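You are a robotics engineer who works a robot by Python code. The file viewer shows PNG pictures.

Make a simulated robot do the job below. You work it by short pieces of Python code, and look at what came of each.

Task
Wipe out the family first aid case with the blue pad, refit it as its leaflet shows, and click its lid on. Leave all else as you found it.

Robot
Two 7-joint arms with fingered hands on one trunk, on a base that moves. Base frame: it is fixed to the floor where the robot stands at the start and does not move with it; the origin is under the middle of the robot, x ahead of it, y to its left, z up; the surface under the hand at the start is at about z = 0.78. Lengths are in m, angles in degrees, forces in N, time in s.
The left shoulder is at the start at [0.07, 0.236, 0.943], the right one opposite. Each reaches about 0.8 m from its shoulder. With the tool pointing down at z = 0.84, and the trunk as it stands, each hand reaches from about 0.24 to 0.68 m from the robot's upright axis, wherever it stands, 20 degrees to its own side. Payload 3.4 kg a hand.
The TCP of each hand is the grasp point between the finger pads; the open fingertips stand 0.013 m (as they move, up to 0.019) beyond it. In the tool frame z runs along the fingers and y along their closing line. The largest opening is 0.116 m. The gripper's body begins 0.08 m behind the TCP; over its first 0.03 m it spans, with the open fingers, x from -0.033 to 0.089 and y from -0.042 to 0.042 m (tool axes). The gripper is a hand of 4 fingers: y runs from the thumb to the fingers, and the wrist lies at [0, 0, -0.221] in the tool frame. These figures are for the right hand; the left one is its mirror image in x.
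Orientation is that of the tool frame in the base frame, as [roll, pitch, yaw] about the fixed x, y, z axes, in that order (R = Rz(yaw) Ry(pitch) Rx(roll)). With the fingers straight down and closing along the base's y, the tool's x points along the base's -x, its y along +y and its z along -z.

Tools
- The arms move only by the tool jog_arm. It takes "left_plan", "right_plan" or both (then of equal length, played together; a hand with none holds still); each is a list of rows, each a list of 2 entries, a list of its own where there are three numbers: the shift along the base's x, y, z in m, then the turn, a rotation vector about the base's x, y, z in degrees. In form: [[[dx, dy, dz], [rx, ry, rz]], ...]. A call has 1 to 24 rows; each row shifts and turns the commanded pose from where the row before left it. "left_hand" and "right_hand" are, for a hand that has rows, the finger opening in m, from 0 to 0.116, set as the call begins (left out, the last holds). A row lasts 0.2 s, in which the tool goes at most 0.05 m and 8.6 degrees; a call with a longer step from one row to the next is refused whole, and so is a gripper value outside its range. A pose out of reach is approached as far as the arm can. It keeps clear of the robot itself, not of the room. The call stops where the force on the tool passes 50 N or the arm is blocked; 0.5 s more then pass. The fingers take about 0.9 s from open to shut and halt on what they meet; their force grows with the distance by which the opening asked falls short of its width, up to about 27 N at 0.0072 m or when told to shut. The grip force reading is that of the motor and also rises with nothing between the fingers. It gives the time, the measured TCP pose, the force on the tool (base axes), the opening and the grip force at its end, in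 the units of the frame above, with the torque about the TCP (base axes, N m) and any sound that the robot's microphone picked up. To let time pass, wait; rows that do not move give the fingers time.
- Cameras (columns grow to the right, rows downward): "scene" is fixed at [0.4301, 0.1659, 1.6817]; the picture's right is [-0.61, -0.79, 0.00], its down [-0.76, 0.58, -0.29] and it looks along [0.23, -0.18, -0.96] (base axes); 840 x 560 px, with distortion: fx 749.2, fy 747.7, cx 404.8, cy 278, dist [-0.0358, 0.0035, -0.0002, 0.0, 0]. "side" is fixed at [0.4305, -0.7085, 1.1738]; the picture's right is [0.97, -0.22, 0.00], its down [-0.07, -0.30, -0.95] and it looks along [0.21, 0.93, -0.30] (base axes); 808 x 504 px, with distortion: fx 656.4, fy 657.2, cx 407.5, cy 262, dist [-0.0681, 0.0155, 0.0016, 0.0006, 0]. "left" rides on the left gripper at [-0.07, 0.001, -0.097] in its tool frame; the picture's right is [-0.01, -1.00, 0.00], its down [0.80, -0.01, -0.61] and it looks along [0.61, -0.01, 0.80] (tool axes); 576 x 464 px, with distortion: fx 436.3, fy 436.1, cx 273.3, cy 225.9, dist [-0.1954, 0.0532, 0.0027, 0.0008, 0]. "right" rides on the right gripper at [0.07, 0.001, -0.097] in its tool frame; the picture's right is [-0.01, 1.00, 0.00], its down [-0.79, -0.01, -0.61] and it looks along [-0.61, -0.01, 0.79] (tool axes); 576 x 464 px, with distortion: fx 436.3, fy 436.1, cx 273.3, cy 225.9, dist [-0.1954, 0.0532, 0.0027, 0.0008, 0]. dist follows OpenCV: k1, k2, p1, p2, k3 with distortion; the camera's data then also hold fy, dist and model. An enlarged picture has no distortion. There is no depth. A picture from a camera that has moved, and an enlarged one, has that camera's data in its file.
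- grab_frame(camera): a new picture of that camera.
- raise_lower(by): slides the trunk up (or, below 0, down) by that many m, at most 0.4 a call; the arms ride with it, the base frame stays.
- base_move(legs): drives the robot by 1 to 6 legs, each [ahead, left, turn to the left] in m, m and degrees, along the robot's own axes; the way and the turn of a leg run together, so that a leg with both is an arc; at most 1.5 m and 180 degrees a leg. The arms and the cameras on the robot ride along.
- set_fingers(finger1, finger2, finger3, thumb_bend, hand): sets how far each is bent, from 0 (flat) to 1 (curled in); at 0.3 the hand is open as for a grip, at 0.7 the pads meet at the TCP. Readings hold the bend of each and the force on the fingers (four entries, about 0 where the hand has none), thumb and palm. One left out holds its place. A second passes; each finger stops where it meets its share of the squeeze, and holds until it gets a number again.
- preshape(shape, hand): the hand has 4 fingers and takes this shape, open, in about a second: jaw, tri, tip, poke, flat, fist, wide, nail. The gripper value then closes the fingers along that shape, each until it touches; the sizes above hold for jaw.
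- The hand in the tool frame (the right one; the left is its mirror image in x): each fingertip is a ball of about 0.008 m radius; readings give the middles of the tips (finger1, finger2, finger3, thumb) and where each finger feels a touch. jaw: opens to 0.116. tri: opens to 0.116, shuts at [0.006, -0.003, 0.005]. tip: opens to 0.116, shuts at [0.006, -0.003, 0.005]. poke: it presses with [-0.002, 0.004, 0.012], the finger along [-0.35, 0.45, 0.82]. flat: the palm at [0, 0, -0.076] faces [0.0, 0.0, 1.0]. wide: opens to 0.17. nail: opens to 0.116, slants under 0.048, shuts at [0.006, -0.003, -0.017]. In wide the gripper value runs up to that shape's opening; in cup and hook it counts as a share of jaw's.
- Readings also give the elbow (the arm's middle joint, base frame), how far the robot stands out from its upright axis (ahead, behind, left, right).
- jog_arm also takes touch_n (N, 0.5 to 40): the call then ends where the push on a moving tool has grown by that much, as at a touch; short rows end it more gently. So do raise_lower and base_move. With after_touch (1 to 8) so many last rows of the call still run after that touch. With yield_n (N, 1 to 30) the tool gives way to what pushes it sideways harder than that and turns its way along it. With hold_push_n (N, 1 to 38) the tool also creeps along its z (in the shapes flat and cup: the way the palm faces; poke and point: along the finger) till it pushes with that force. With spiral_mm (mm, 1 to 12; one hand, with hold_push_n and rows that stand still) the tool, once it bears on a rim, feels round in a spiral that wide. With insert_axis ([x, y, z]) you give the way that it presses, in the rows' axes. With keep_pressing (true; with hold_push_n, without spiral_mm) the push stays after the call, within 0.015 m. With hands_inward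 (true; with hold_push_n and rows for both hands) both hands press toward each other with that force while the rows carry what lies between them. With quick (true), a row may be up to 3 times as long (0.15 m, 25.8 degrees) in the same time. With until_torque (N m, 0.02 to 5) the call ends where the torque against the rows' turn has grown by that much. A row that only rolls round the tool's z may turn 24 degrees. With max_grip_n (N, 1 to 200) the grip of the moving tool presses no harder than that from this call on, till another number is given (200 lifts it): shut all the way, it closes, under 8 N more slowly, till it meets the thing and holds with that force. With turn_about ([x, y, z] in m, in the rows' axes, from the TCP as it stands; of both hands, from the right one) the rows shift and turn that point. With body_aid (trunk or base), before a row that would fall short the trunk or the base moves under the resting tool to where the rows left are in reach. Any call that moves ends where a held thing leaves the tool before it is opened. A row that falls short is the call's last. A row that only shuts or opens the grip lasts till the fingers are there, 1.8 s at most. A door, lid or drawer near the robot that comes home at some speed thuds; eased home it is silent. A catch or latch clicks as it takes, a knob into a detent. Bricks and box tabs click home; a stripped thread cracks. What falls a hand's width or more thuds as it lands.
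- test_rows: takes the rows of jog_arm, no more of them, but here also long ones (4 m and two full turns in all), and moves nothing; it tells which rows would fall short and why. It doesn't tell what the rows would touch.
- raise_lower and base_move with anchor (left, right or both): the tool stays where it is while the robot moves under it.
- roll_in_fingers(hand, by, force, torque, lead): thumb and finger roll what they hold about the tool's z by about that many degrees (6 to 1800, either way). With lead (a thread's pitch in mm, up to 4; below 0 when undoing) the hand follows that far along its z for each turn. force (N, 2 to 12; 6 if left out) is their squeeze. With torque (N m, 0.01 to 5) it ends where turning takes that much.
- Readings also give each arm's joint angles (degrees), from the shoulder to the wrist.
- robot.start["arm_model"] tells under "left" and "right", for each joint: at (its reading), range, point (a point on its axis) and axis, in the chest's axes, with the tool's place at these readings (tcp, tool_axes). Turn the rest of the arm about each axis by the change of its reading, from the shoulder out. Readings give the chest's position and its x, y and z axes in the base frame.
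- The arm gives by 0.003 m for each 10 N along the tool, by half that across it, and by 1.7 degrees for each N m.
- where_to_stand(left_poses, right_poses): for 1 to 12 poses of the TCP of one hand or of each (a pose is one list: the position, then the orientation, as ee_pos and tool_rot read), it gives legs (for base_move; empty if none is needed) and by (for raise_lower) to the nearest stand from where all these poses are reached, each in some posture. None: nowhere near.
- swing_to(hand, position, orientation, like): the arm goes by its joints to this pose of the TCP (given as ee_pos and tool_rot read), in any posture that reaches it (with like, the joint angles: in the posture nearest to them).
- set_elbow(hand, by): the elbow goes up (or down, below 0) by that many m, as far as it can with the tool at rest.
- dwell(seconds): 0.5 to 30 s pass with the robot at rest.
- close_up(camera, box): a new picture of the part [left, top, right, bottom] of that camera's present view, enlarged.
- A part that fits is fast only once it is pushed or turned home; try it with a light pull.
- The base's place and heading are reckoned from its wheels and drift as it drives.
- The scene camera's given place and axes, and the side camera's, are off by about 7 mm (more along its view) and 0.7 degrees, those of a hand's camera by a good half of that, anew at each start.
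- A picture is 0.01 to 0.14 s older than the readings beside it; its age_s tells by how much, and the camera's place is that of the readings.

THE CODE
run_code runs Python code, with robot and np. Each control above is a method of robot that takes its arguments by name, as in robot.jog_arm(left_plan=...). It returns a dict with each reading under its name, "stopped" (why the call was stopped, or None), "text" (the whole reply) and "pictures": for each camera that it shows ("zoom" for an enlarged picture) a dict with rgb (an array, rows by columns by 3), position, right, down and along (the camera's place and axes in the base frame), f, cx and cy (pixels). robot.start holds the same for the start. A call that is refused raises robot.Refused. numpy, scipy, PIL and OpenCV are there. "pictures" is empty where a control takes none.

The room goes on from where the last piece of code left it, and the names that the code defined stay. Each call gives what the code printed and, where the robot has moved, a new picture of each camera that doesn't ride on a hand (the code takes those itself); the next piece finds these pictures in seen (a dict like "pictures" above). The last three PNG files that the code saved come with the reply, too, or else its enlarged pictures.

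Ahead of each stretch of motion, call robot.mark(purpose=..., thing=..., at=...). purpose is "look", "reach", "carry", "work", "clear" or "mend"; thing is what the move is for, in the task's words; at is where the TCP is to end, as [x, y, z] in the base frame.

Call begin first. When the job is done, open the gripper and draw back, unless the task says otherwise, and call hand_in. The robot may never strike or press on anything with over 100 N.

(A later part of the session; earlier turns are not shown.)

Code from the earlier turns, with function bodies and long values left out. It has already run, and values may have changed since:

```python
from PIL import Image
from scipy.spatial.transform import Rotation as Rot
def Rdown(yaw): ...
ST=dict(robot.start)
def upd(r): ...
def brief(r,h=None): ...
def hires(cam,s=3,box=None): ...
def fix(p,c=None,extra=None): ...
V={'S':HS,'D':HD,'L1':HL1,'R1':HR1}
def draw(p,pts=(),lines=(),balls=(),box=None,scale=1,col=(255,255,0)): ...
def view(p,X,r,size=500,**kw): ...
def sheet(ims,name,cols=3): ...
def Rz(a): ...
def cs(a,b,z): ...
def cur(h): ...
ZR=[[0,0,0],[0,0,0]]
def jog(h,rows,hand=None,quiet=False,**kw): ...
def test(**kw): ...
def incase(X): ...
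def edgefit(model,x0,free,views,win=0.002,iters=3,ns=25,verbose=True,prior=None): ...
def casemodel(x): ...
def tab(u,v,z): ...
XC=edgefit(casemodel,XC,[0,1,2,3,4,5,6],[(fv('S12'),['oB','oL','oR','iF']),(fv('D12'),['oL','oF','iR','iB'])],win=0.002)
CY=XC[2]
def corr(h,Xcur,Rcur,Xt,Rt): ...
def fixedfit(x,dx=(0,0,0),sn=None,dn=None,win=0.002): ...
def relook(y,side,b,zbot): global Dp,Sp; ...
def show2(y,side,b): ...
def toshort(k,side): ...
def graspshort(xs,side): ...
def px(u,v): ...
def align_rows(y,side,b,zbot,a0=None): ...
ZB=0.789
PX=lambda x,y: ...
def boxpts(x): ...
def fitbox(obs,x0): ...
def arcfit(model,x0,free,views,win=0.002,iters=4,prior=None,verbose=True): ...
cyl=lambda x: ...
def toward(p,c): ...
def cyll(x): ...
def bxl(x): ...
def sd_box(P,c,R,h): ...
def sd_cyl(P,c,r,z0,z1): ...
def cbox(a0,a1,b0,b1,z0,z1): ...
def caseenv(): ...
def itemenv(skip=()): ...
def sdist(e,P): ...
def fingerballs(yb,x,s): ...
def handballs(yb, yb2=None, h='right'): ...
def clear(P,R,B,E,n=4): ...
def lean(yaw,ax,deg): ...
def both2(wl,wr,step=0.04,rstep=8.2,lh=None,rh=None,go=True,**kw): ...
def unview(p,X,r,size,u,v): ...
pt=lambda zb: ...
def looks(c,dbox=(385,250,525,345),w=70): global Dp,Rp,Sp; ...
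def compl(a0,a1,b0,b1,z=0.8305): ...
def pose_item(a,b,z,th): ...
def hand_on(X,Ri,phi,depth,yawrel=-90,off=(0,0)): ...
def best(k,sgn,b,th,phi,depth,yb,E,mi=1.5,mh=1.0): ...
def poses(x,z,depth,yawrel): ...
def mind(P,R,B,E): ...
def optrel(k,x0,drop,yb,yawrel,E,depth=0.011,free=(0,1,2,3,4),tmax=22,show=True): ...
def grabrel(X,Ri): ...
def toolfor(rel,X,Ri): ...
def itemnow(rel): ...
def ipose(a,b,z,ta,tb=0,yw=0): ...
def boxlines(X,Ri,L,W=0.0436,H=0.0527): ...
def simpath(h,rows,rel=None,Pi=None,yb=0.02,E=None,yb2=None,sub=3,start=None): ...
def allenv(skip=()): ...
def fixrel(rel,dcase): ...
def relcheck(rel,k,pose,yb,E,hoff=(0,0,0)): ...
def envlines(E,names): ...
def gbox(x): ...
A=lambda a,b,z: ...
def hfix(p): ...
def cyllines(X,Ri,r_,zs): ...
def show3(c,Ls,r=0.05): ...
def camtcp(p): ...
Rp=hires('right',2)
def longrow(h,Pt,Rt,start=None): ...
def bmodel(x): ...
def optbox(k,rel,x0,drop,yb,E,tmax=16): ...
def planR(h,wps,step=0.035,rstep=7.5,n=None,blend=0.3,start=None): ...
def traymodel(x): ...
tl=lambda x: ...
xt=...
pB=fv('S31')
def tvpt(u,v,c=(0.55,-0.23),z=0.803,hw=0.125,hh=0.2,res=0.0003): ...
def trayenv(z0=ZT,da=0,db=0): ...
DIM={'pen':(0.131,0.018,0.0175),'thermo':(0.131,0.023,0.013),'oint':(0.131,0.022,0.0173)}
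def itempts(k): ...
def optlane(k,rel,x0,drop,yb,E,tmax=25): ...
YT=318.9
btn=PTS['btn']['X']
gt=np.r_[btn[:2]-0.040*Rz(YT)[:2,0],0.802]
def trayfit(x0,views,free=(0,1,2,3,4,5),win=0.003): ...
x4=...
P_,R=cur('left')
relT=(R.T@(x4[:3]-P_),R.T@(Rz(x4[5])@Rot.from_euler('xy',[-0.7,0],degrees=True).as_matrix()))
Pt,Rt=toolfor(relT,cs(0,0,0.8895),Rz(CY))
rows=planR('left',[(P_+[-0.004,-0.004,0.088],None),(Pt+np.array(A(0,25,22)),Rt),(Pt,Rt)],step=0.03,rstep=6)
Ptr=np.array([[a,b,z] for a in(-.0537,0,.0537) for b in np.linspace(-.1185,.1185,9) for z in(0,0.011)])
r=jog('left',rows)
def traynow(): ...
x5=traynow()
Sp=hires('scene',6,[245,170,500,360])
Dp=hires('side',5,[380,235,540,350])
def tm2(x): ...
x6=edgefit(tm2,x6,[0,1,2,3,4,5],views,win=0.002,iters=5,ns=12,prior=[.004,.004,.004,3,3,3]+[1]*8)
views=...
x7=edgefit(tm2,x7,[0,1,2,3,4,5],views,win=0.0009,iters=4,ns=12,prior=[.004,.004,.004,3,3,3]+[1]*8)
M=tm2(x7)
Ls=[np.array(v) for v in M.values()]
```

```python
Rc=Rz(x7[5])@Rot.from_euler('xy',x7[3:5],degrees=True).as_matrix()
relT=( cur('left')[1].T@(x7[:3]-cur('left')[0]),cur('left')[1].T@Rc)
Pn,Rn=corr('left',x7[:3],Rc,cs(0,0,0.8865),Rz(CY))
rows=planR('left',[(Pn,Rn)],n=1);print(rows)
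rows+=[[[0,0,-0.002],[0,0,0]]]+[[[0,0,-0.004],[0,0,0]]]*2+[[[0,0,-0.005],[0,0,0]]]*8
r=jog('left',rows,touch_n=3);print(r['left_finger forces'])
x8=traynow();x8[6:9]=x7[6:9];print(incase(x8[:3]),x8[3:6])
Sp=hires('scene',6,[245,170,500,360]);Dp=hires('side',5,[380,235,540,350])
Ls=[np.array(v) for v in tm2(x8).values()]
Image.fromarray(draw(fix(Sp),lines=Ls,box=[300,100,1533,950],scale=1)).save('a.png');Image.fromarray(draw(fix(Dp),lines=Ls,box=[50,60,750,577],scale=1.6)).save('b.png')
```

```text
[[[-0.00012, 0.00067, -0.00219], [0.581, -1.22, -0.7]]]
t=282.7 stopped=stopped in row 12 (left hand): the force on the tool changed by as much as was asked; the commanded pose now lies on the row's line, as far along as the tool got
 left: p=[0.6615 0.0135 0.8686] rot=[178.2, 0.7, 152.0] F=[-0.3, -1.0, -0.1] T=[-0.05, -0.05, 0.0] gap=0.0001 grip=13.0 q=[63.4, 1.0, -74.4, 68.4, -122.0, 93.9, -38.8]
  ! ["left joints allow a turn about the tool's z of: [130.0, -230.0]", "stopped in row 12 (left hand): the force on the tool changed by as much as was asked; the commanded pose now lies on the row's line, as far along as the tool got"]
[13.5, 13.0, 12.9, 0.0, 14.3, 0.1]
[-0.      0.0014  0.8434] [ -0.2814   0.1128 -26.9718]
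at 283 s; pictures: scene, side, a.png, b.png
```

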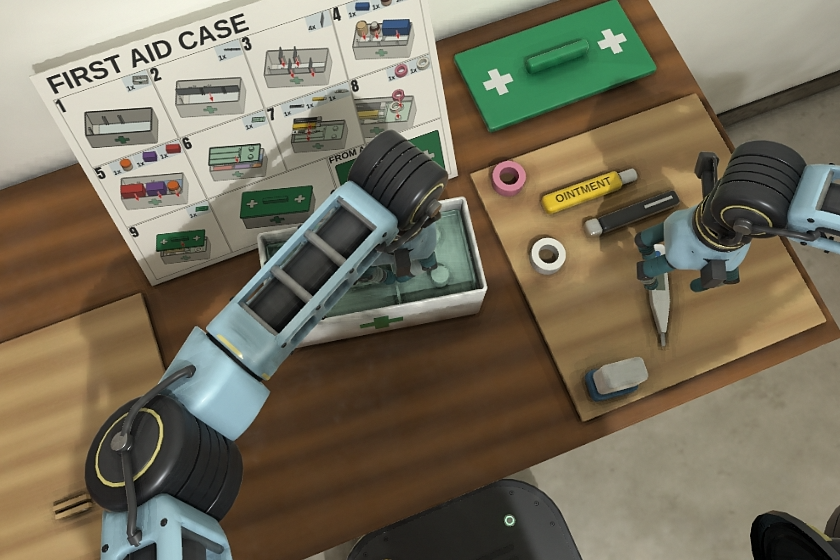

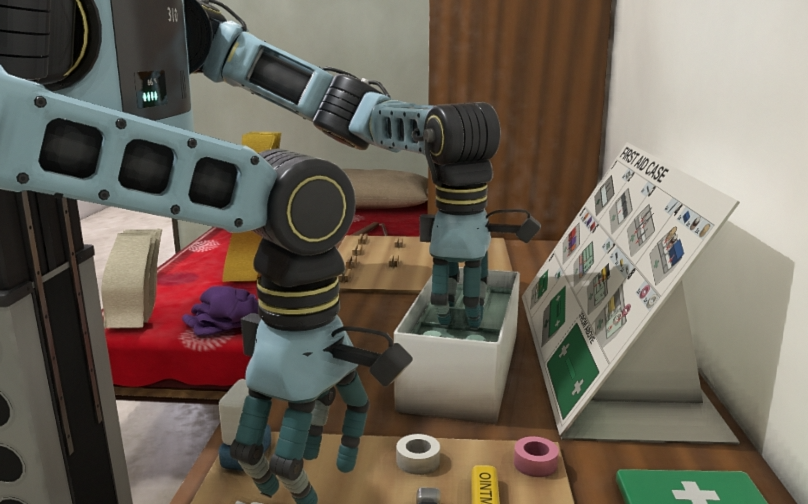

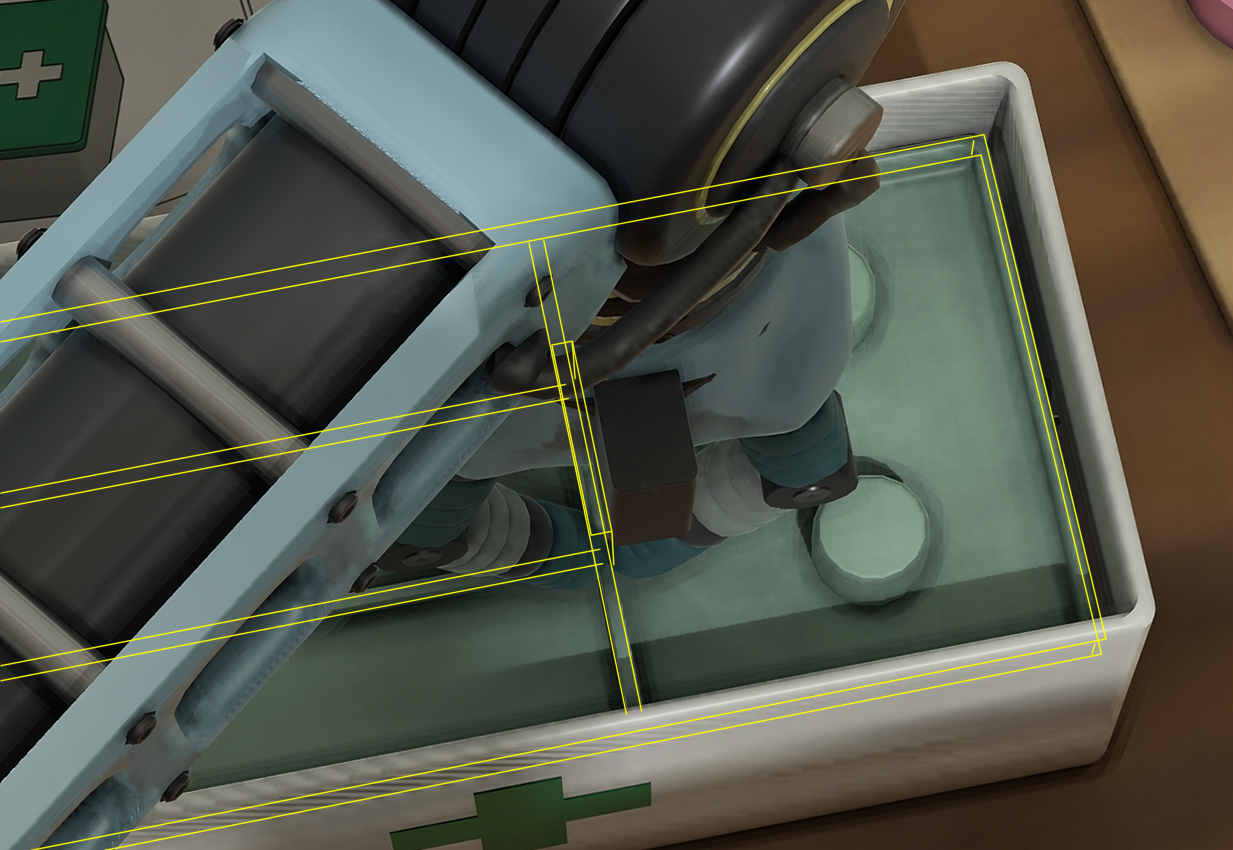

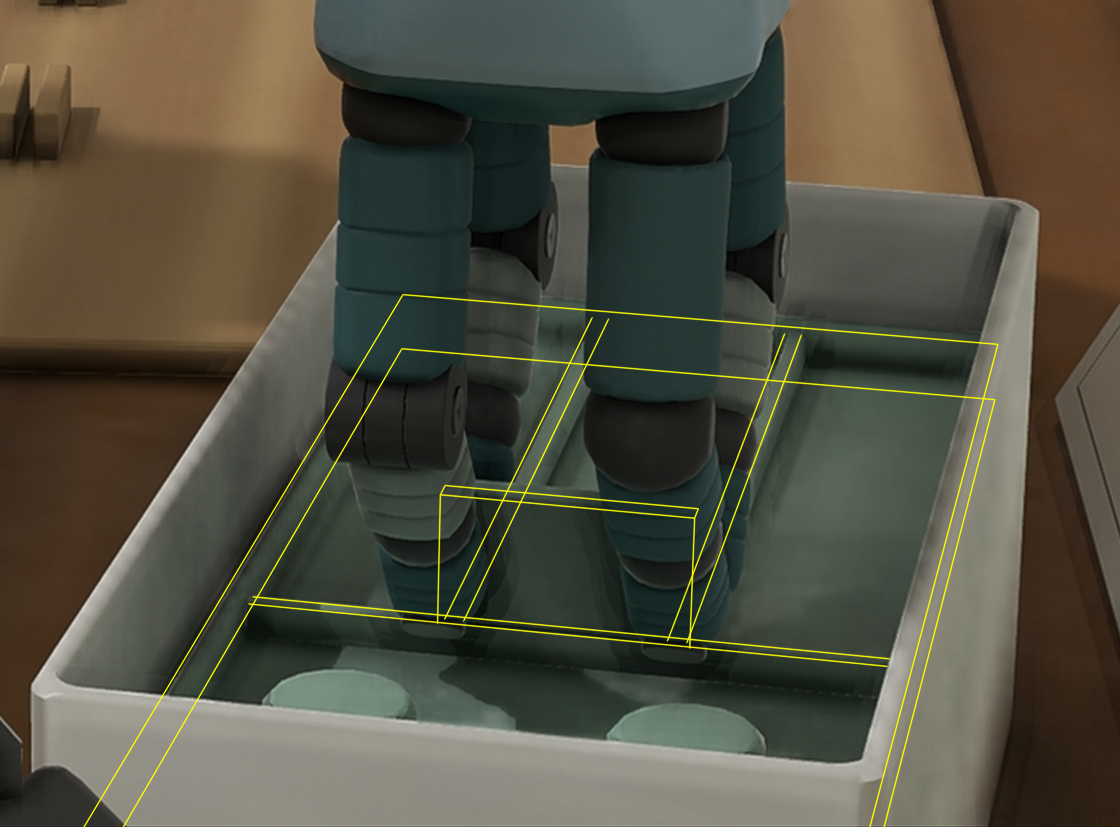

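```python
robot.mark(purpose='clear',thing='tray',at=tab(0.46,0.54,0.96).round(3).tolist())
r=jog('left',[ZR,ZR],hand=0.02);print(r['left_finger forces'])
V['R48']=hires('right',2);pR=hfix(V['R48']);P_,R=cur('right');print(P_-camtcp(V['R48']))
def thermodel(x):
    X=np.array(x[:3]);Ri=Rot.from_euler('xyz',x[3:6],degrees=True).as_matrix();W,H=x[6:8];f=lambda l,w,z:X+Ri@np.array([l,w,z]);M={}
    for n,s in(('l',1),('r',-1)):
        M['t'+n]=(f(.010,s*W/2,H),f(-.064,s*W/2,H));M['b'+n]=(f(.010,s*W/2,0),f(-.064,s*W/2,0));M['p'+n]=(f(-.066,s*W/2,H),f(-.102,s*.004,H))
        M['d'+n]=(f(-.016,s*.006,H),f(-.048,s*.006,H))
    M['d0']=(f(-.016,.006,H),f(-.016,-.006,H));M['d1']=(f(-.048,.006,H),f(-.048,-.006,H));M['h']=(f(.013,.009,H),f(.013,-.009,H));M['tip']=(f(-.102,0,H/2),f(-.119,0,H/2))
    return M
xth=np.r_[btn[:2],ZB,0,0,YT,0.023,0.012]
xth=edgefit(thermodel,xth,[0,1,5,7],[(pR,['dl','dr',('d0',.2,.8),('d1',.2,.8)]),(pB,['dl','dr',('d0',.2,.8),('d1',.2,.8)])],win=0.002,iters=4,ns=8);print(xth)
Ls=[np.array(v) for v in thermodel(xth).values()]
sheet([view(pR,gt,0.075,760,lines=Ls,balls=[(P_+R@np.array(t_),0.008) for t_ in ST['right_fingertips']]),view(pB,gt,0.085,760,lines=Ls)],'a.png',2)
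```

```text
t=284.0 stopped=None
 left: p=[0.6607 0.0124 0.869 ] rot=[177.9, 0.7, 152.0] F=[-0.6, -0.5, -0.7] T=[0.0, 0.03, -0.01] gap=0.0202 grip=0.1 q=[63.4, 0.9, -74.5, 68.4, -122.0, 94.0, -38.7]
  ! ["left joints allow a turn about the tool's z of: [130.0, -230.0]"]
[0.0, 0.0, 0.0, 0.1, 0.0, 0.0]
[0.0003 0.0016 0.0008]
{'ri:dl': (8, 0.1, 0.01), 'ri:dr': (8, -0.04, 0.02), 'ri:d0': (8, -0.13, 0.03), 'ri:d1': (8, 0.06, 0.0), 'sc:dl': (8, -0.07, 0.03), 'sc:dr': (8, 0.02, 0.02), 'sc:d0': (8, 0.09, 0.03), 'sc:d1': (8, -0.03, 0.03)}
[  0.4812  -0.2677   0.789    0.       0.     320.5739   0.023    0.0141]
at 284 s; pictures: scene, side, a.png
```

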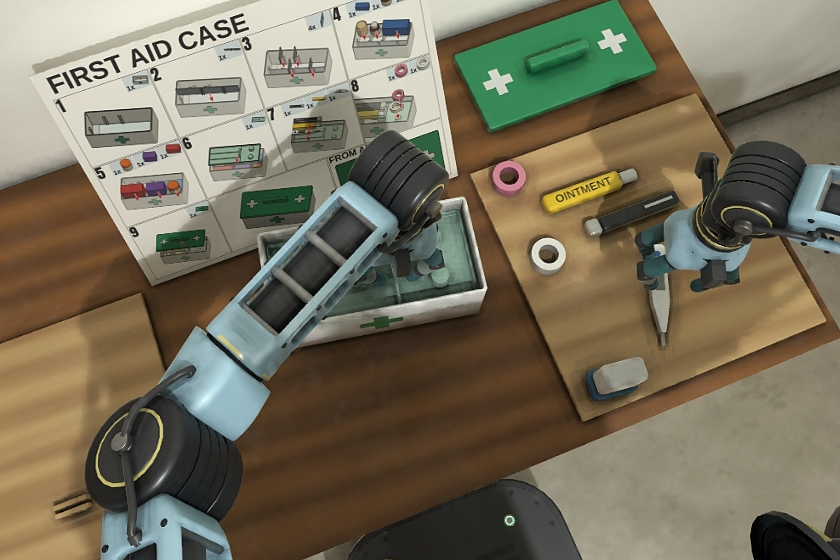

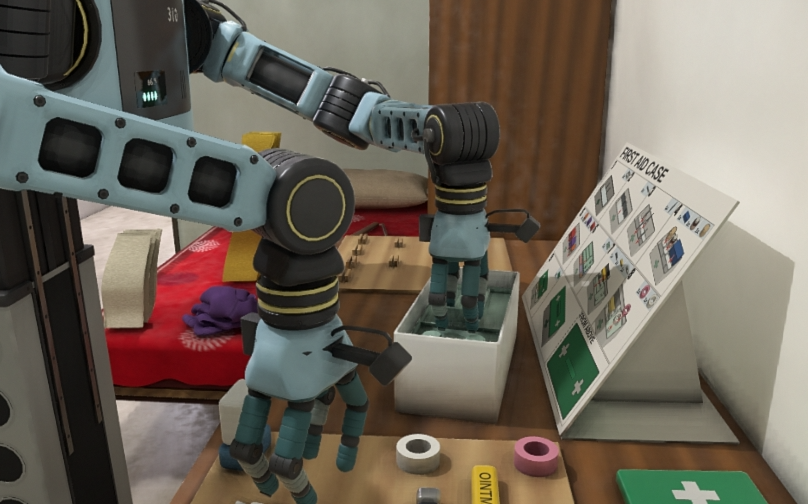

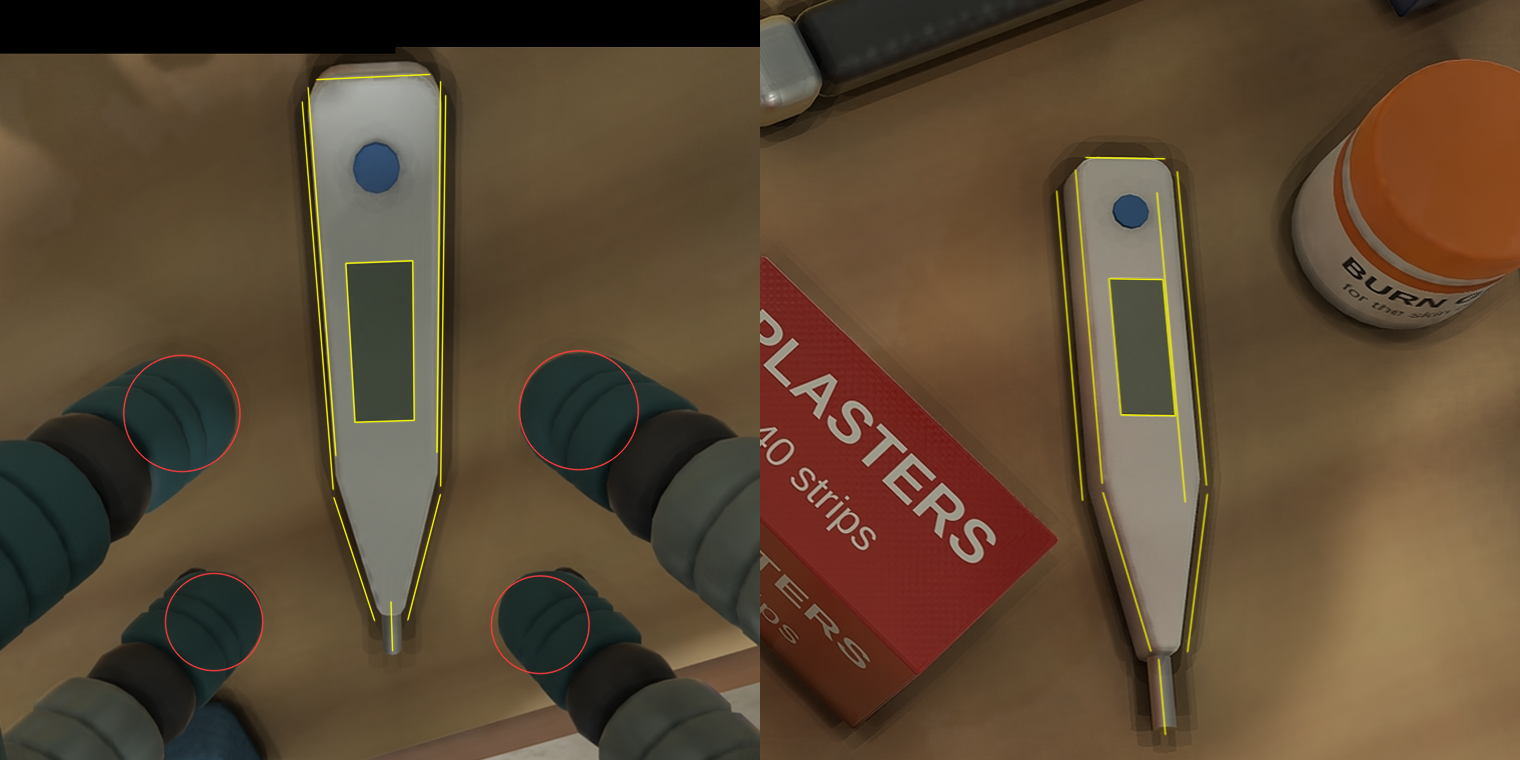

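```python
YT=xth[5];gt=np.r_[xth[:2]-0.038*Rz(YT)[:2,0],0.8025]
pl=cur('left')[0]
wl=[(pl+[0,0,0.065],None),(tab(0.50,0.40,0.955),160),(tab(0.47,0.55,0.955),170)]
wr=[(gt+[0,0,0.012],YT)]
robot.mark(purpose='reach',thing='thermometer',at=gt.round(3).tolist())
r=both2(wl,wr,step=0.042,rh=0.034)
V['S49']=hires('scene',6,[245,185,500,360]);V['D49']=hires('side',5,[380,245,540,345]);Sp,Dp=V['S49'],V['D49']
x9=x7.copy();x9[:6]=[*cs(0,0.001,0.8445),0,0,CY]
x9=edgefit(tm2,x9,[0,1,2,3,4,5],[(fix(Sp),[('oB',0.1,0.9),('oR',0.3,0.9),'lf1','lb1','lb2','lf2',('cL',0.08,0.28),('cR',0.08,0.28),('cL',0.75,0.95),('cR',0.75,0.95)]),(fix(Dp),[('lb1',0.05,0.6),('lb2',0.05,0.6),('lf1',0.05,0.6),('cL',0.05,0.25),('cL',0.75,0.9),'tL'])],win=0.0012,iters=4,ns=10,prior=[.003,.003,.003,1,1,1]+[1]*8)
print(incase(x9[:3]),x9[3:6]);Ls=[np.array(v) for v in tm2(x9).values()]
Image.fromarray(draw(fix(Sp),lines=Ls+[np.array(v) for v in casemodel(XC).values()][:4])).save('a.png')
```

```text
t=287.5 stopped=None
 left: p=[0.6036 0.3985 0.955 ] rot=[179.9, 0.1, 169.9] F=[1.1, -0.5, 0.2] T=[0.02, 0.04, 0.01] gap=0.0202 grip=0.1 q=[59.3, 92.8, -66.1, 138.2, -94.4, 84.2, -37.7]
 right: p=[ 0.4521 -0.2424  0.8161] rot=[-179.8, 0.0, -39.7] F=[-0.6, -0.2, 0.1] T=[0.01, -0.02, -0.03] gap=0.0325 grip=0.0 q=[74.6, 80.9, -106.1, 117.3, -107.8, 63.6, -25.7]
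{'sc:oB': (10, -0.09, 0.2), 'sc:oR': (10, -0.02, 0.07), 'sc:lf1': (10, 0.17, 0.14), 'sc:lb1': (10, 0.15, 0.12), 'sc:lb2': (10, -0.15, 0.12), 'sc:lf2': (10, -0.09, 0.12), 'sc:cL': (20, 0.12, 0.03), 'sc:cR': (18, -0.1, 0.08), 'si:lb1': (10, -0.13, 0.07), 'si:lb2': (10, -0.03, 0.07), 'si:lf1': (10, 0.11, 0.05), 'si:cL': (20, 0.01, 0.08), 'si:tL': (10, -0.14, 0.06)}
[0.0001 0.001  0.8436] [  0.6262   0.8812 -27.0188]
at 288 s; pictures: scene, side, a.png
```

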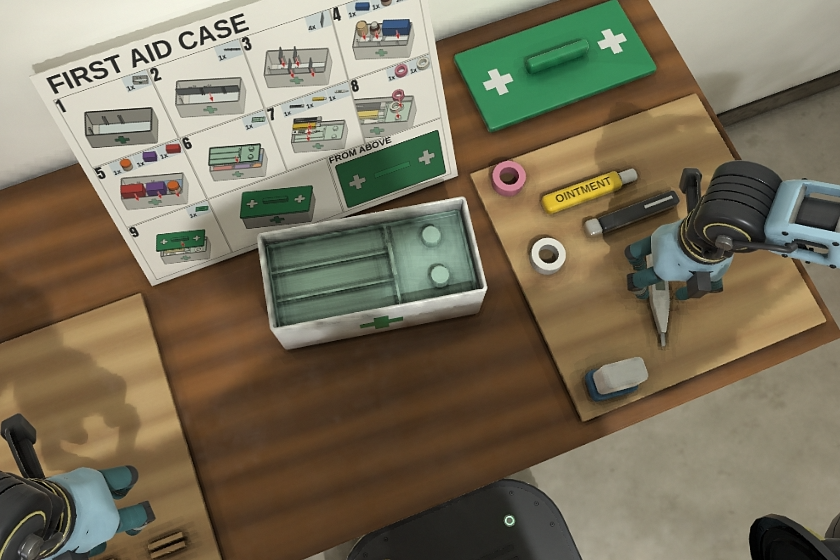

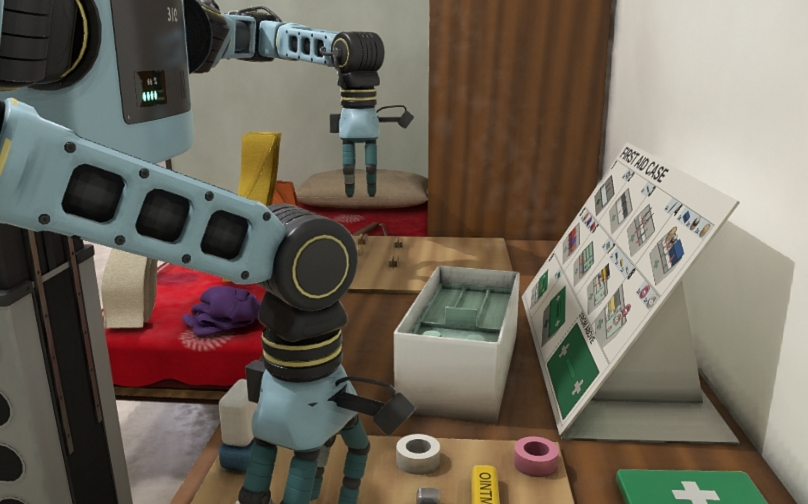

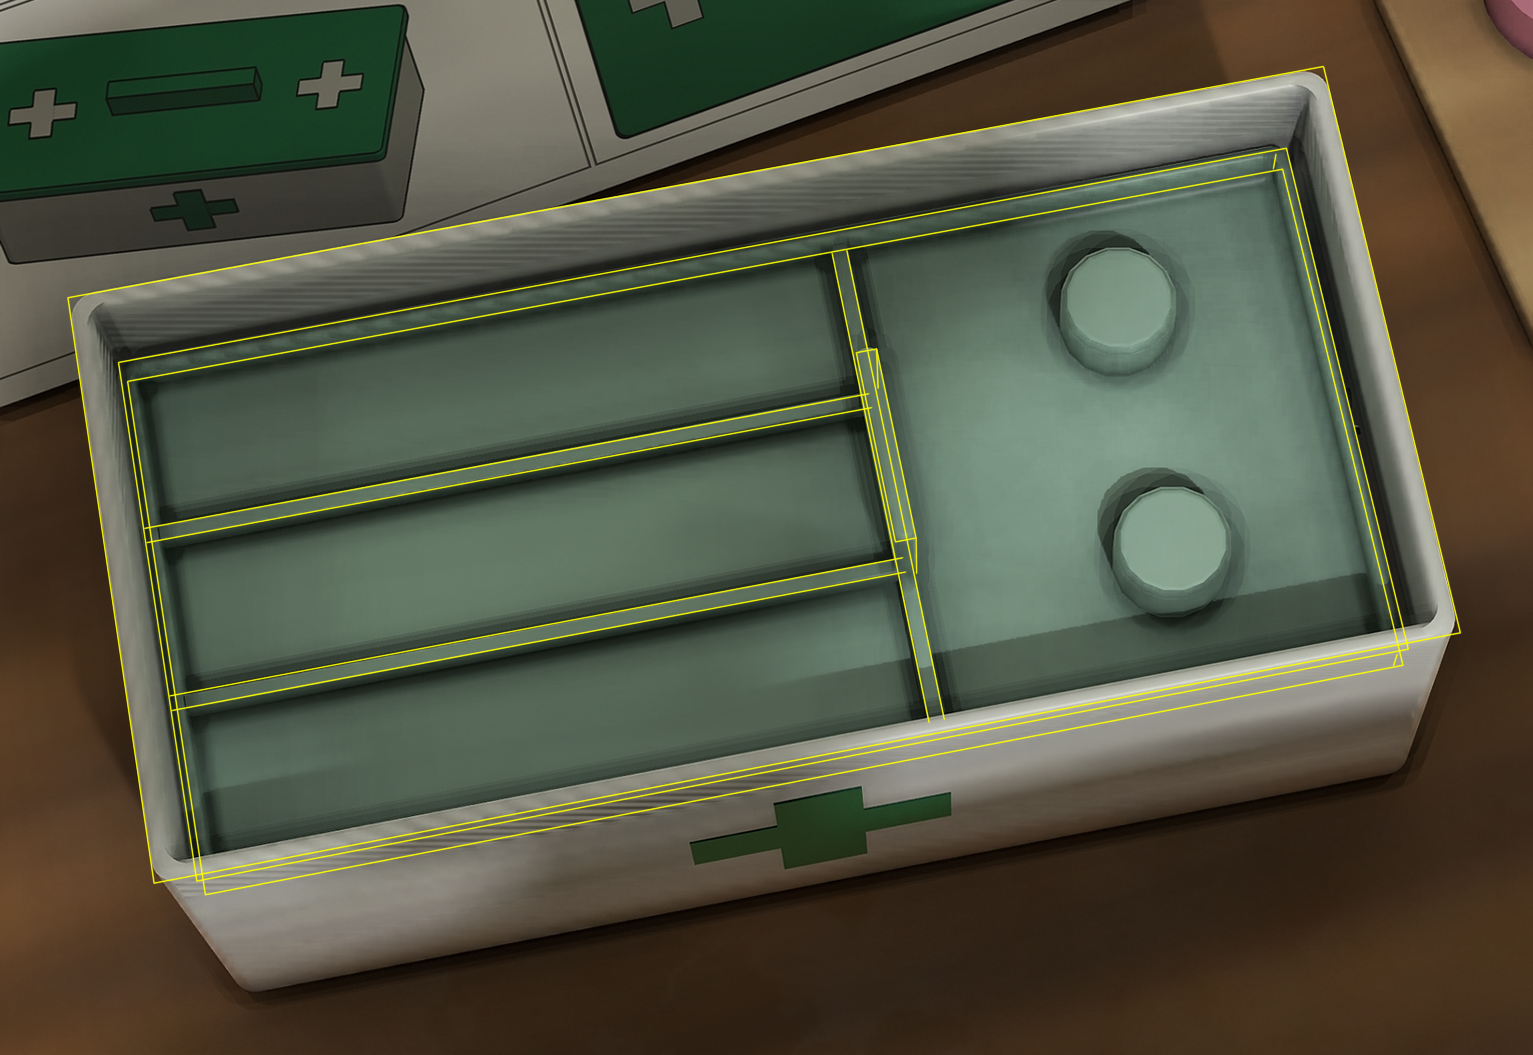

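```python
ZT=0.844;ET=trayenv(ZT,0,0.001)
P_,R=cur('right');d=gt-[0,0,0.0015]-P_
r=jog('right',[[(d*0.6).tolist(),[0,0,0]],[(d*0.4).tolist(),[0,0,0]]],touch_n=2);print(r['right_finger forces'])
r=jog('right',[ZR,ZR,ZR],hand=0.0,max_grip_n=8);print(r['right_fingertips'],r['right_finger forces'])
V['R50']=hires('right',2);pR=hfix(V['R50']);P_,R=cur('right');print(P_-camtcp(V['R50']))
xth2=edgefit(thermodel,np.r_[xth[:6],0.0215,0.0135],[0,1,5],[(pR,['dl','dr',('d0',.2,.8),('d1',.2,.8)])],win=0.002,iters=4,ns=8);print(xth2)
sheet([view(pR,gt,0.075,760,lines=[np.array(v) for v in thermodel(xth2).values()],balls=[(P_+R@np.array(t_),0.008) for t_ in ST['right_fingertips']])],'a.png',1)
```

```text
t=289.0 stopped=stopped in row 2 (right hand): the force on the tool changed by as much as was asked; the commanded pose now lies on the row's line, as far along as the tool got
 right: p=[ 0.4524 -0.2428  0.8014] rot=[-179.8, 0.0, -39.7] F=[-0.2, -1.6, 1.3] T=[-0.03, 0.05, -0.03] gap=0.0344 grip=0.0 q=[72.9, 79.6, -106.7, 115.6, -108.8, 61.6, -25.4]
  ! ["right joints allow a turn about the tool's z of: [190.0, -140.0]", "stopped in row 2 (right hand): the force on the tool changed by as much as was asked; the commanded pose now lies on the row's line, as far along as the tool got"]
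[0.1, 1.6, 0.1, 0.0, 0.0, 0.1]
t=290.5 stopped=None
 right: p=[ 0.4528 -0.2432  0.8015] rot=[-179.8, 0.0, -39.7] F=[-0.7, 0.2, 1.0] T=[-0.03, 0.04, 0.0] gap=0.0185 grip=8.1 q=[73.0, 79.5, -106.7, 115.5, -108.7, 61.6, -25.5]
  ! ["right joints allow a turn about the tool's z of: [190.0, -140.0]"]
[[0.0187, 0.0175, 0.005], [-0.0186, 0.0179, 0.0044], [-0.0191, -0.0155, 0.0042], [0.018, -0.0165, 0.0037]] [7.7, 8.1, 7.5, 0.1, 7.4, 0.0]
[-0.0008  0.001   0.    ]
{'ri:dl': (8, 0.04, 0.01), 'ri:dr': (8, -0.05, 0.02), 'ri:d0': (8, -0.03, 0.03), 'ri:d1': (8, 0.03, 0.03)}
[  0.4823  -0.2677   0.789    0.       0.     322.2523   0.0215   0.0135]
at 290 s; pictures: scene, side, a.png
```

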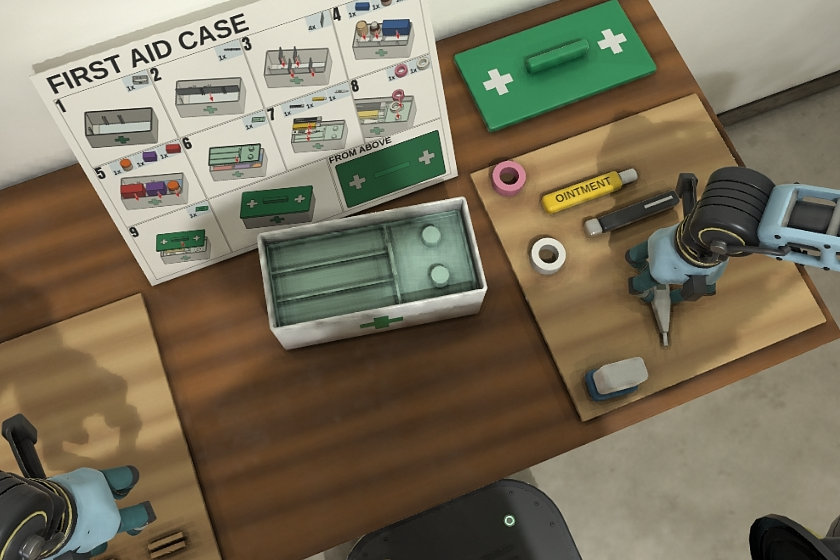

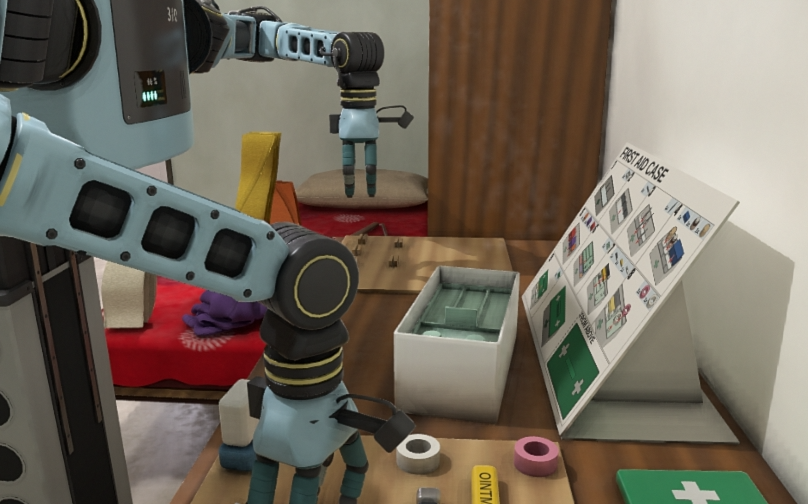

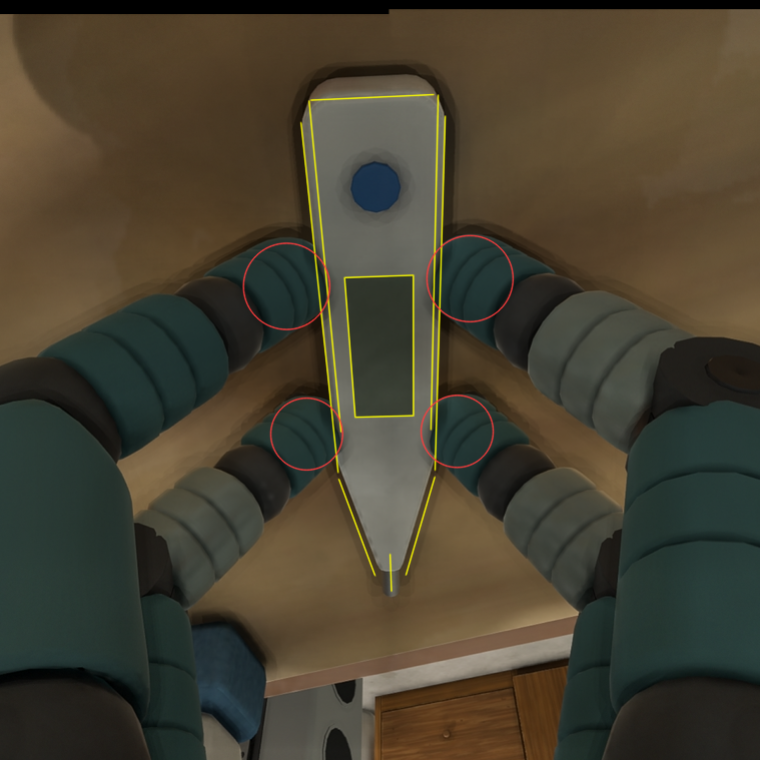

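```python
DIM['thermo']=(0.1335,0.022,0.0135)
Xi=np.r_[xth2[:2]-0.0532*Rz(xth2[5])[:2,0],ZB];rel=grabrel(Xi,Rz(xth2[5]-90));print(rel)
BL=0.0465
def scan(k,rel,sg,yb,E,a_s,ths,mi=1.0,mh=1.0):
    Pi=itempts(k);Pi=np.c_[Pi,np.zeros(len(Pi))];B=handballs(yb)
    for th in ths:
        o=[]
        for a in a_s:
            for drop in np.arange(0.002,0.04,0.001):
                X,Ri=ipose(sg*a,BL,ZT+0.003+drop,-sg*th);P,R=toolfor(rel,X,Ri)
                if mind(P,R,B,E)>=mh and mind(X,Ri,Pi,E)>=mi:
                    W=(X+Pi[:,:3]@Ri.T-cs(0,0,0))@Rz(CY);o.append(f'a{a*1000:.0f}: {drop*1000:.0f} (inner {np.abs(W[:,0]).min()*1000:.0f})');break
        print(th,o)
scan('thermo',rel,-1,0.0205,ET,(0.031,0.033,0.035),(0,10,15,20,25,30))
```

```text
(array([-0.0148,  0.0019,  0.0125]), array([[ 0.0341,  0.9994,  0.    ],
       [ 0.9994, -0.0341, -0.0035],
       [-0.0035,  0.0001, -1.    ]]))
0 ['a31: 35 (inner 20)', 'a33: 35 (inner 22)', 'a35: 35 (inner 24)']
10 ['a31: 31 (inner 18)', 'a33: 31 (inner 20)', 'a35: 32 (inner 22)']
15 ['a31: 28 (inner 17)', 'a33: 29 (inner 19)', 'a35: 30 (inner 21)']
20 ['a31: 26 (inner 17)', 'a33: 27 (inner 19)', 'a35: 28 (inner 21)']
25 ['a31: 23 (inner 16)', 'a33: 25 (inner 18)', 'a35: 26 (inner 20)']
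30 ['a31: 18 (inner 16)', 'a33: 22 (inner 18)', 'a35: 23 (inner 20)']
at 290 s; pictures: none, as the robot has not moved
```

```python
_hb=handballs
def handballs(yb,yb2=None,h='right'):
    if np.isscalar(yb): return _hb(yb,yb2,h)
    A_,B_=_hb(yb[0],None,h),_hb(yb[1],None,h)   # (+y side, -y side)
    return np.where(A_[:,1:2]>0,A_,B_)
scan('thermo',rel,-1,(0.025,0.017),ET,(0.031,0.032,0.033),(15,18,21))
print({k:v for k,v in r.items() if 'bend' in k})
for th in(18,21):
    Pt,Rt=toolfor(rel,*ipose(-0.032,BL,ZT+0.003+0.018,th));P_,R=cur('right')
    mid=Rdown(10)
    print(th,robot.test_rows(right_plan=[longrow('right',np.array([0.56,-0.08,0.93]),mid),longrow('right',Pt+[0,0,0.04],Rt,(np.array([0.56,-0.08,0.93]),mid)),[[0,0,-0.04],[0,0,0]]])['text'][:300])
```

```text
15 ['a31: 25 (inner 17)', 'a32: 27 (inner 18)', 'a33: 28 (inner 19)']
18 ['a31: 23 (inner 17)', 'a32: 25 (inner 18)', 'a33: 27 (inner 19)']
21 ['a31: 18 (inner 17)', 'a32: 23 (inner 18)', 'a33: 25 (inner 19)']
{'left_bend': [0.63, 0.63, 0.63, 0.63], 'right_bend': [0.64, 0.63, 0.66, 0.64]}
18 every row is in reach
right fingertips at the last pose, as now bent (base frame): [[0.698, 0.111, 0.868], [0.68, 0.078, 0.868], [0.653, 0.093, 0.879], [0.67, 0.125, 0.879]]
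21 every row is in reach
right fingertips at the last pose, as now bent (base frame): [[0.698, 0.111, 0.867], [0.68, 0.077, 0.867], [0.653, 0.092, 0.88], [0.671, 0.125, 0.88]]
at 290 s; pictures: scene, side
```

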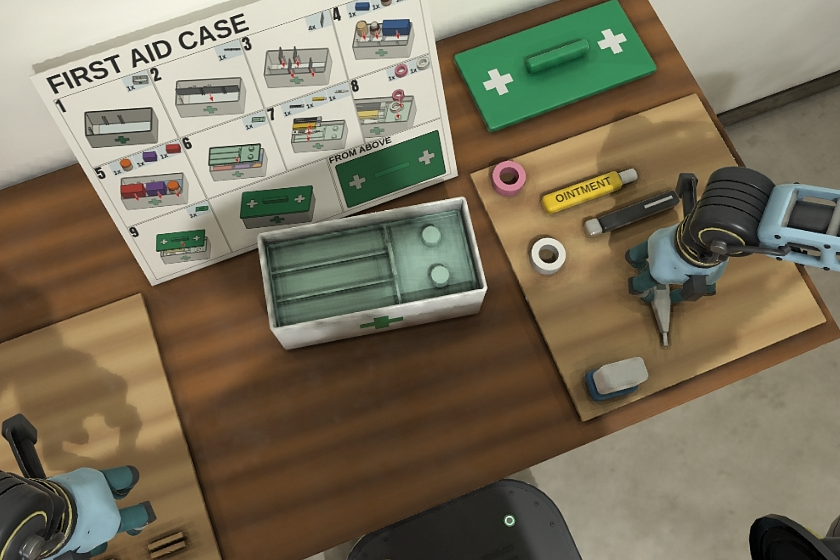

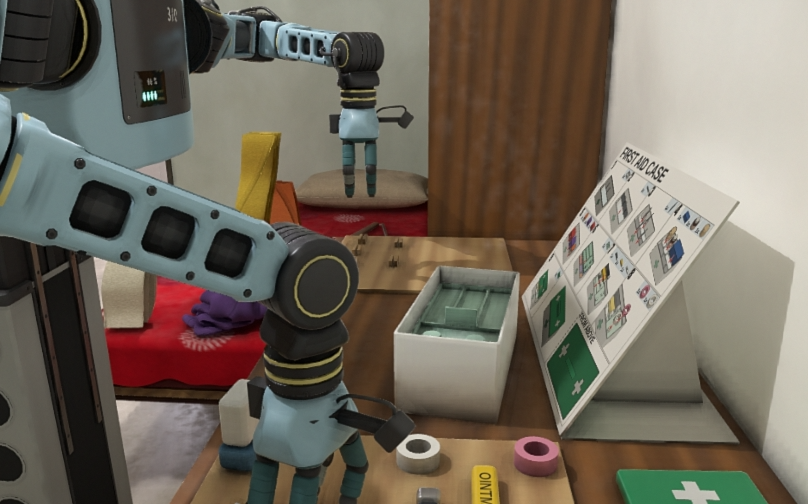

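```python
tgt=[-0.031,BL,ZT+0.003+0.0185,21]
P_,R=cur('right');Pt,Rt=toolfor(rel,*ipose(tgt[0]+0.002,BL,0.893,21))
robot.mark(purpose='carry',thing='thermometer',at=(Pt-[0,0,0.027]).round(3).tolist())
rows=[[[0,0,0.005],[0,0,0]]]+planR('right',[(P_+[0.008,0,0.095],332),(np.array([0.565,-0.075,0.935]),15),(Pt+np.array(A(-2,-8,20)),Rt),(Pt,Rt)],step=0.036,rstep=8,start=(P_+[0,0,0.005],R))
EA=allenv();EA.update(ET)
test(right_plan=rows);simpath('right',rows,rel,itempts('thermo'),0.017,EA);print(len(rows))
r=jog('right',rows);print(r['right_fingertips'],r['right_finger forces'])
def thx(rel):
    X,Ri=itemnow(rel);Rm=Ri@Rz(90);return np.r_[X+Rm@np.array([0.0532,0,0]),Rot.from_matrix(Rm).as_euler('xyz',degrees=True),0.0215,0.0135]
X,Ri=itemnow(rel);print(incase(X));looks(X,dbox=(385,235,520,330),w=70);print(incase(cur('right')[0]),incase(camtcp(Rp)))
P_,R=cur('right');B=handballs(0.017);bl=[(P_+R@b_[:3],b_[3]) for b_ in B[28:56:2]]
Ls=[np.array(v) for v in thermodel(thx(rel)).values()]
sheet([view(fix(Sp),X,0.08,760,lines=Ls),view(fix(Dp),X+[0,0,0.01],0.055,760,lines=Ls,balls=bl)],'a.png',2)
```

```text
every row is in reach
right fingertips at the last pose, as now bent (base frame): [[0.7, 0.11, 0.895], [0.683, 0.076, 0.895], [0.656, 0.091, 0.907], [0.673, 0.124, 0.907]]
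0:pad 64|pad 40; 1:pad 66|pad 41; 2:pad 67|pad 44; 3:pad 71|pad 46; 4:pad 74|pad 44; 5:pad 73|pad 37; 6:pad 79|pad 38; 7:wallR 68|pad 47; 8:wallR 46|wallR 41; 9:wallR 39|wallR 38; 10:wallR 39|wallR 40; 11:wallR 38|wallR 39; 12:wallR 40|wallF 38; 13:tab 36|wallF 37; 14:tab 35|wallF 37; 15:tab 36|tab 37; 16:wallF 32|wallL 25; 17:wallF 21|wallL 12
18
t=295.5 stopped=None
 right: p=[0.6793 0.0996 0.906 ] rot=[-158.9, 0.6, 61.2] F=[0.3, 0.8, 0.4] T=[0.02, -0.05, 0.04] gap=0.0181 grip=7.9 q=[79.6, -6.3, -90.2, 42.1, -79.7, 93.7, -119.2]
  ! ["right joints allow a turn about the tool's z of: [290.0, -50.0]"]
[[0.0192, 0.0176, 0.0044], [-0.0186, 0.0179, 0.0044], [-0.0192, -0.0154, 0.0052], [0.018, -0.0165, 0.0037]] [7.9, 6.8, 6.8, 0.0, 7.9, 0.0]
[-0.0281  0.045   0.8938]
[-0.0249  0.0599  0.906 ] [-0.0243  0.0593  0.904 ]
at 296 s; pictures: scene, side, a.png
```

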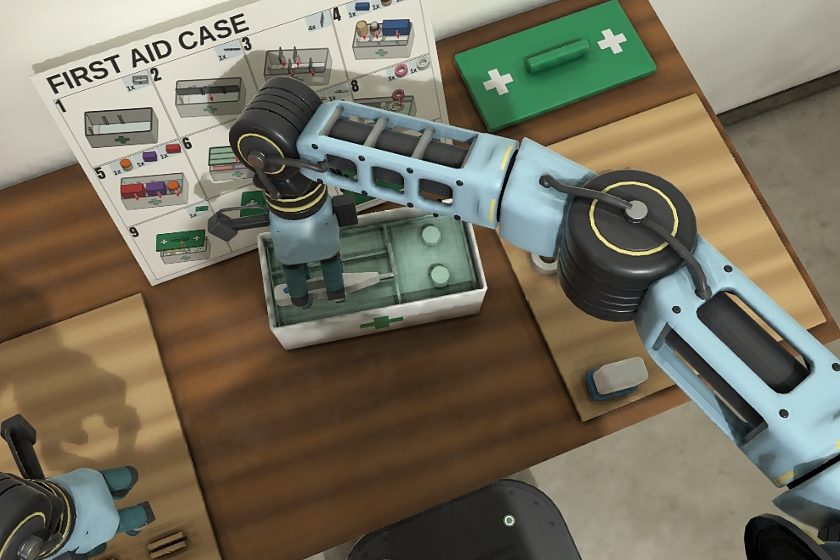

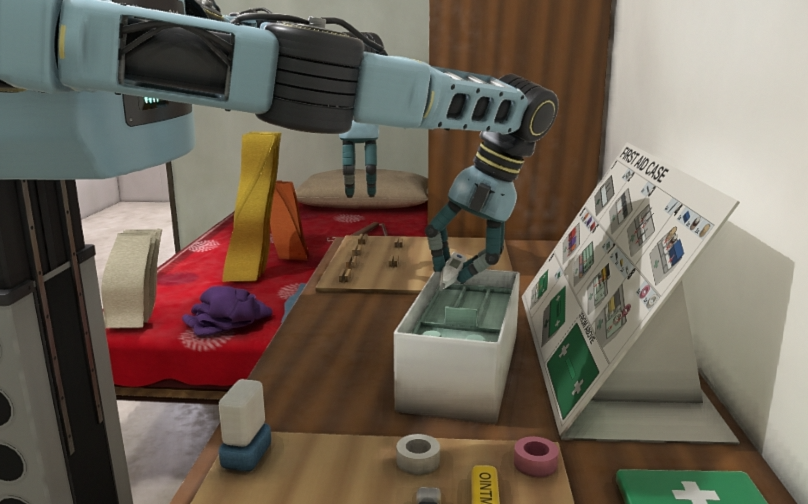

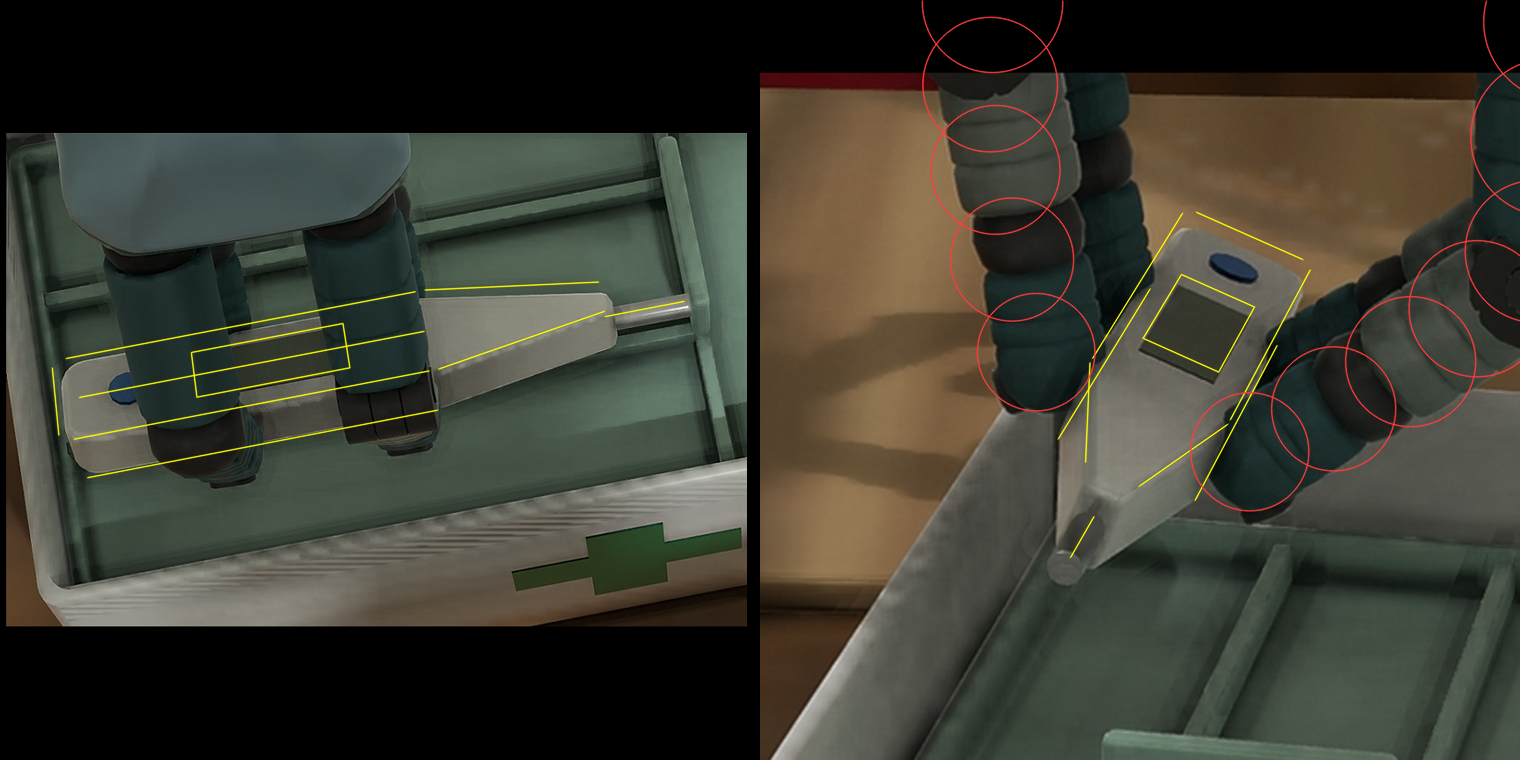

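```python
rows=[[A(-3.4,3.0,-8),[0,0,0]],[A(0,0,-10),[0,0,0]],[A(0,0,-10),[0,0,0]]]
r=jog('right',rows,touch_n=2.5);print(r['right_finger forces'],incase(itemnow(rel)[0]),r['right_bend'])
if np.linalg.norm(r['right_ft_force'])<3.5:
    robot.mark(purpose='clear',thing='thermometer',at=(cur('right')[0]+[0,0,0.05]).round(3).tolist())
    r=upd(robot.set_fingers(hand='right',finger1=0.57,finger2=0.57));brief(r,'right');print(r['right_fingertips'],r['right_finger forces'],r['right_bend'])
X,Ri=ipose(-0.035,BL,ZT+0.003,0);looks(X+[0,0,0.02],dbox=(385,255,520,350),w=70)
Ls=boxlines(X,Ri,0.1335,0.022,0.0135);show3(X+[0,0,0.02],Ls,0.08)
```

```text
t=297.2 stopped=None
 right: p=[0.6784 0.1031 0.8785] rot=[-158.9, 0.8, 61.4] F=[0.3, 0.3, 0.1] T=[-0.02, 0.02, 0.02] gap=0.0172 grip=8.1 q=[76.8, -8.6, -91.5, 38.1, -80.8, 91.5, -121.3]
  ! ["right joints allow a turn about the tool's z of: [290.0, -50.0]"]
[8.2, 6.9, 7.4, 0.1, 7.7, 0.0] [-0.0304  0.0476  0.8664] [0.64, 0.63, 0.65, 0.64]
t=298.5 stopped=None
 right: p=[0.6784 0.1032 0.8786] rot=[-158.9, 0.8, 61.4] F=[0.5, 1.2, 0.1] T=[0.01, 0.0, 0.0] gap=0.0288 grip=0.1 q=[76.8, -8.6, -91.5, 38.1, -80.8, 91.4, -121.3]
[[0.0191, 0.0271, 0.0052], [-0.019, 0.0282, 0.0046], [-0.0192, -0.0154, 0.0052], [0.0169, -0.0154, 0.0049]] [0.0, 0.0, 0.0, 0.1, 0.1, 0.0] [0.57, 0.56, 0.65, 0.65]
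at 299 s; pictures: scene, side, a.png
```

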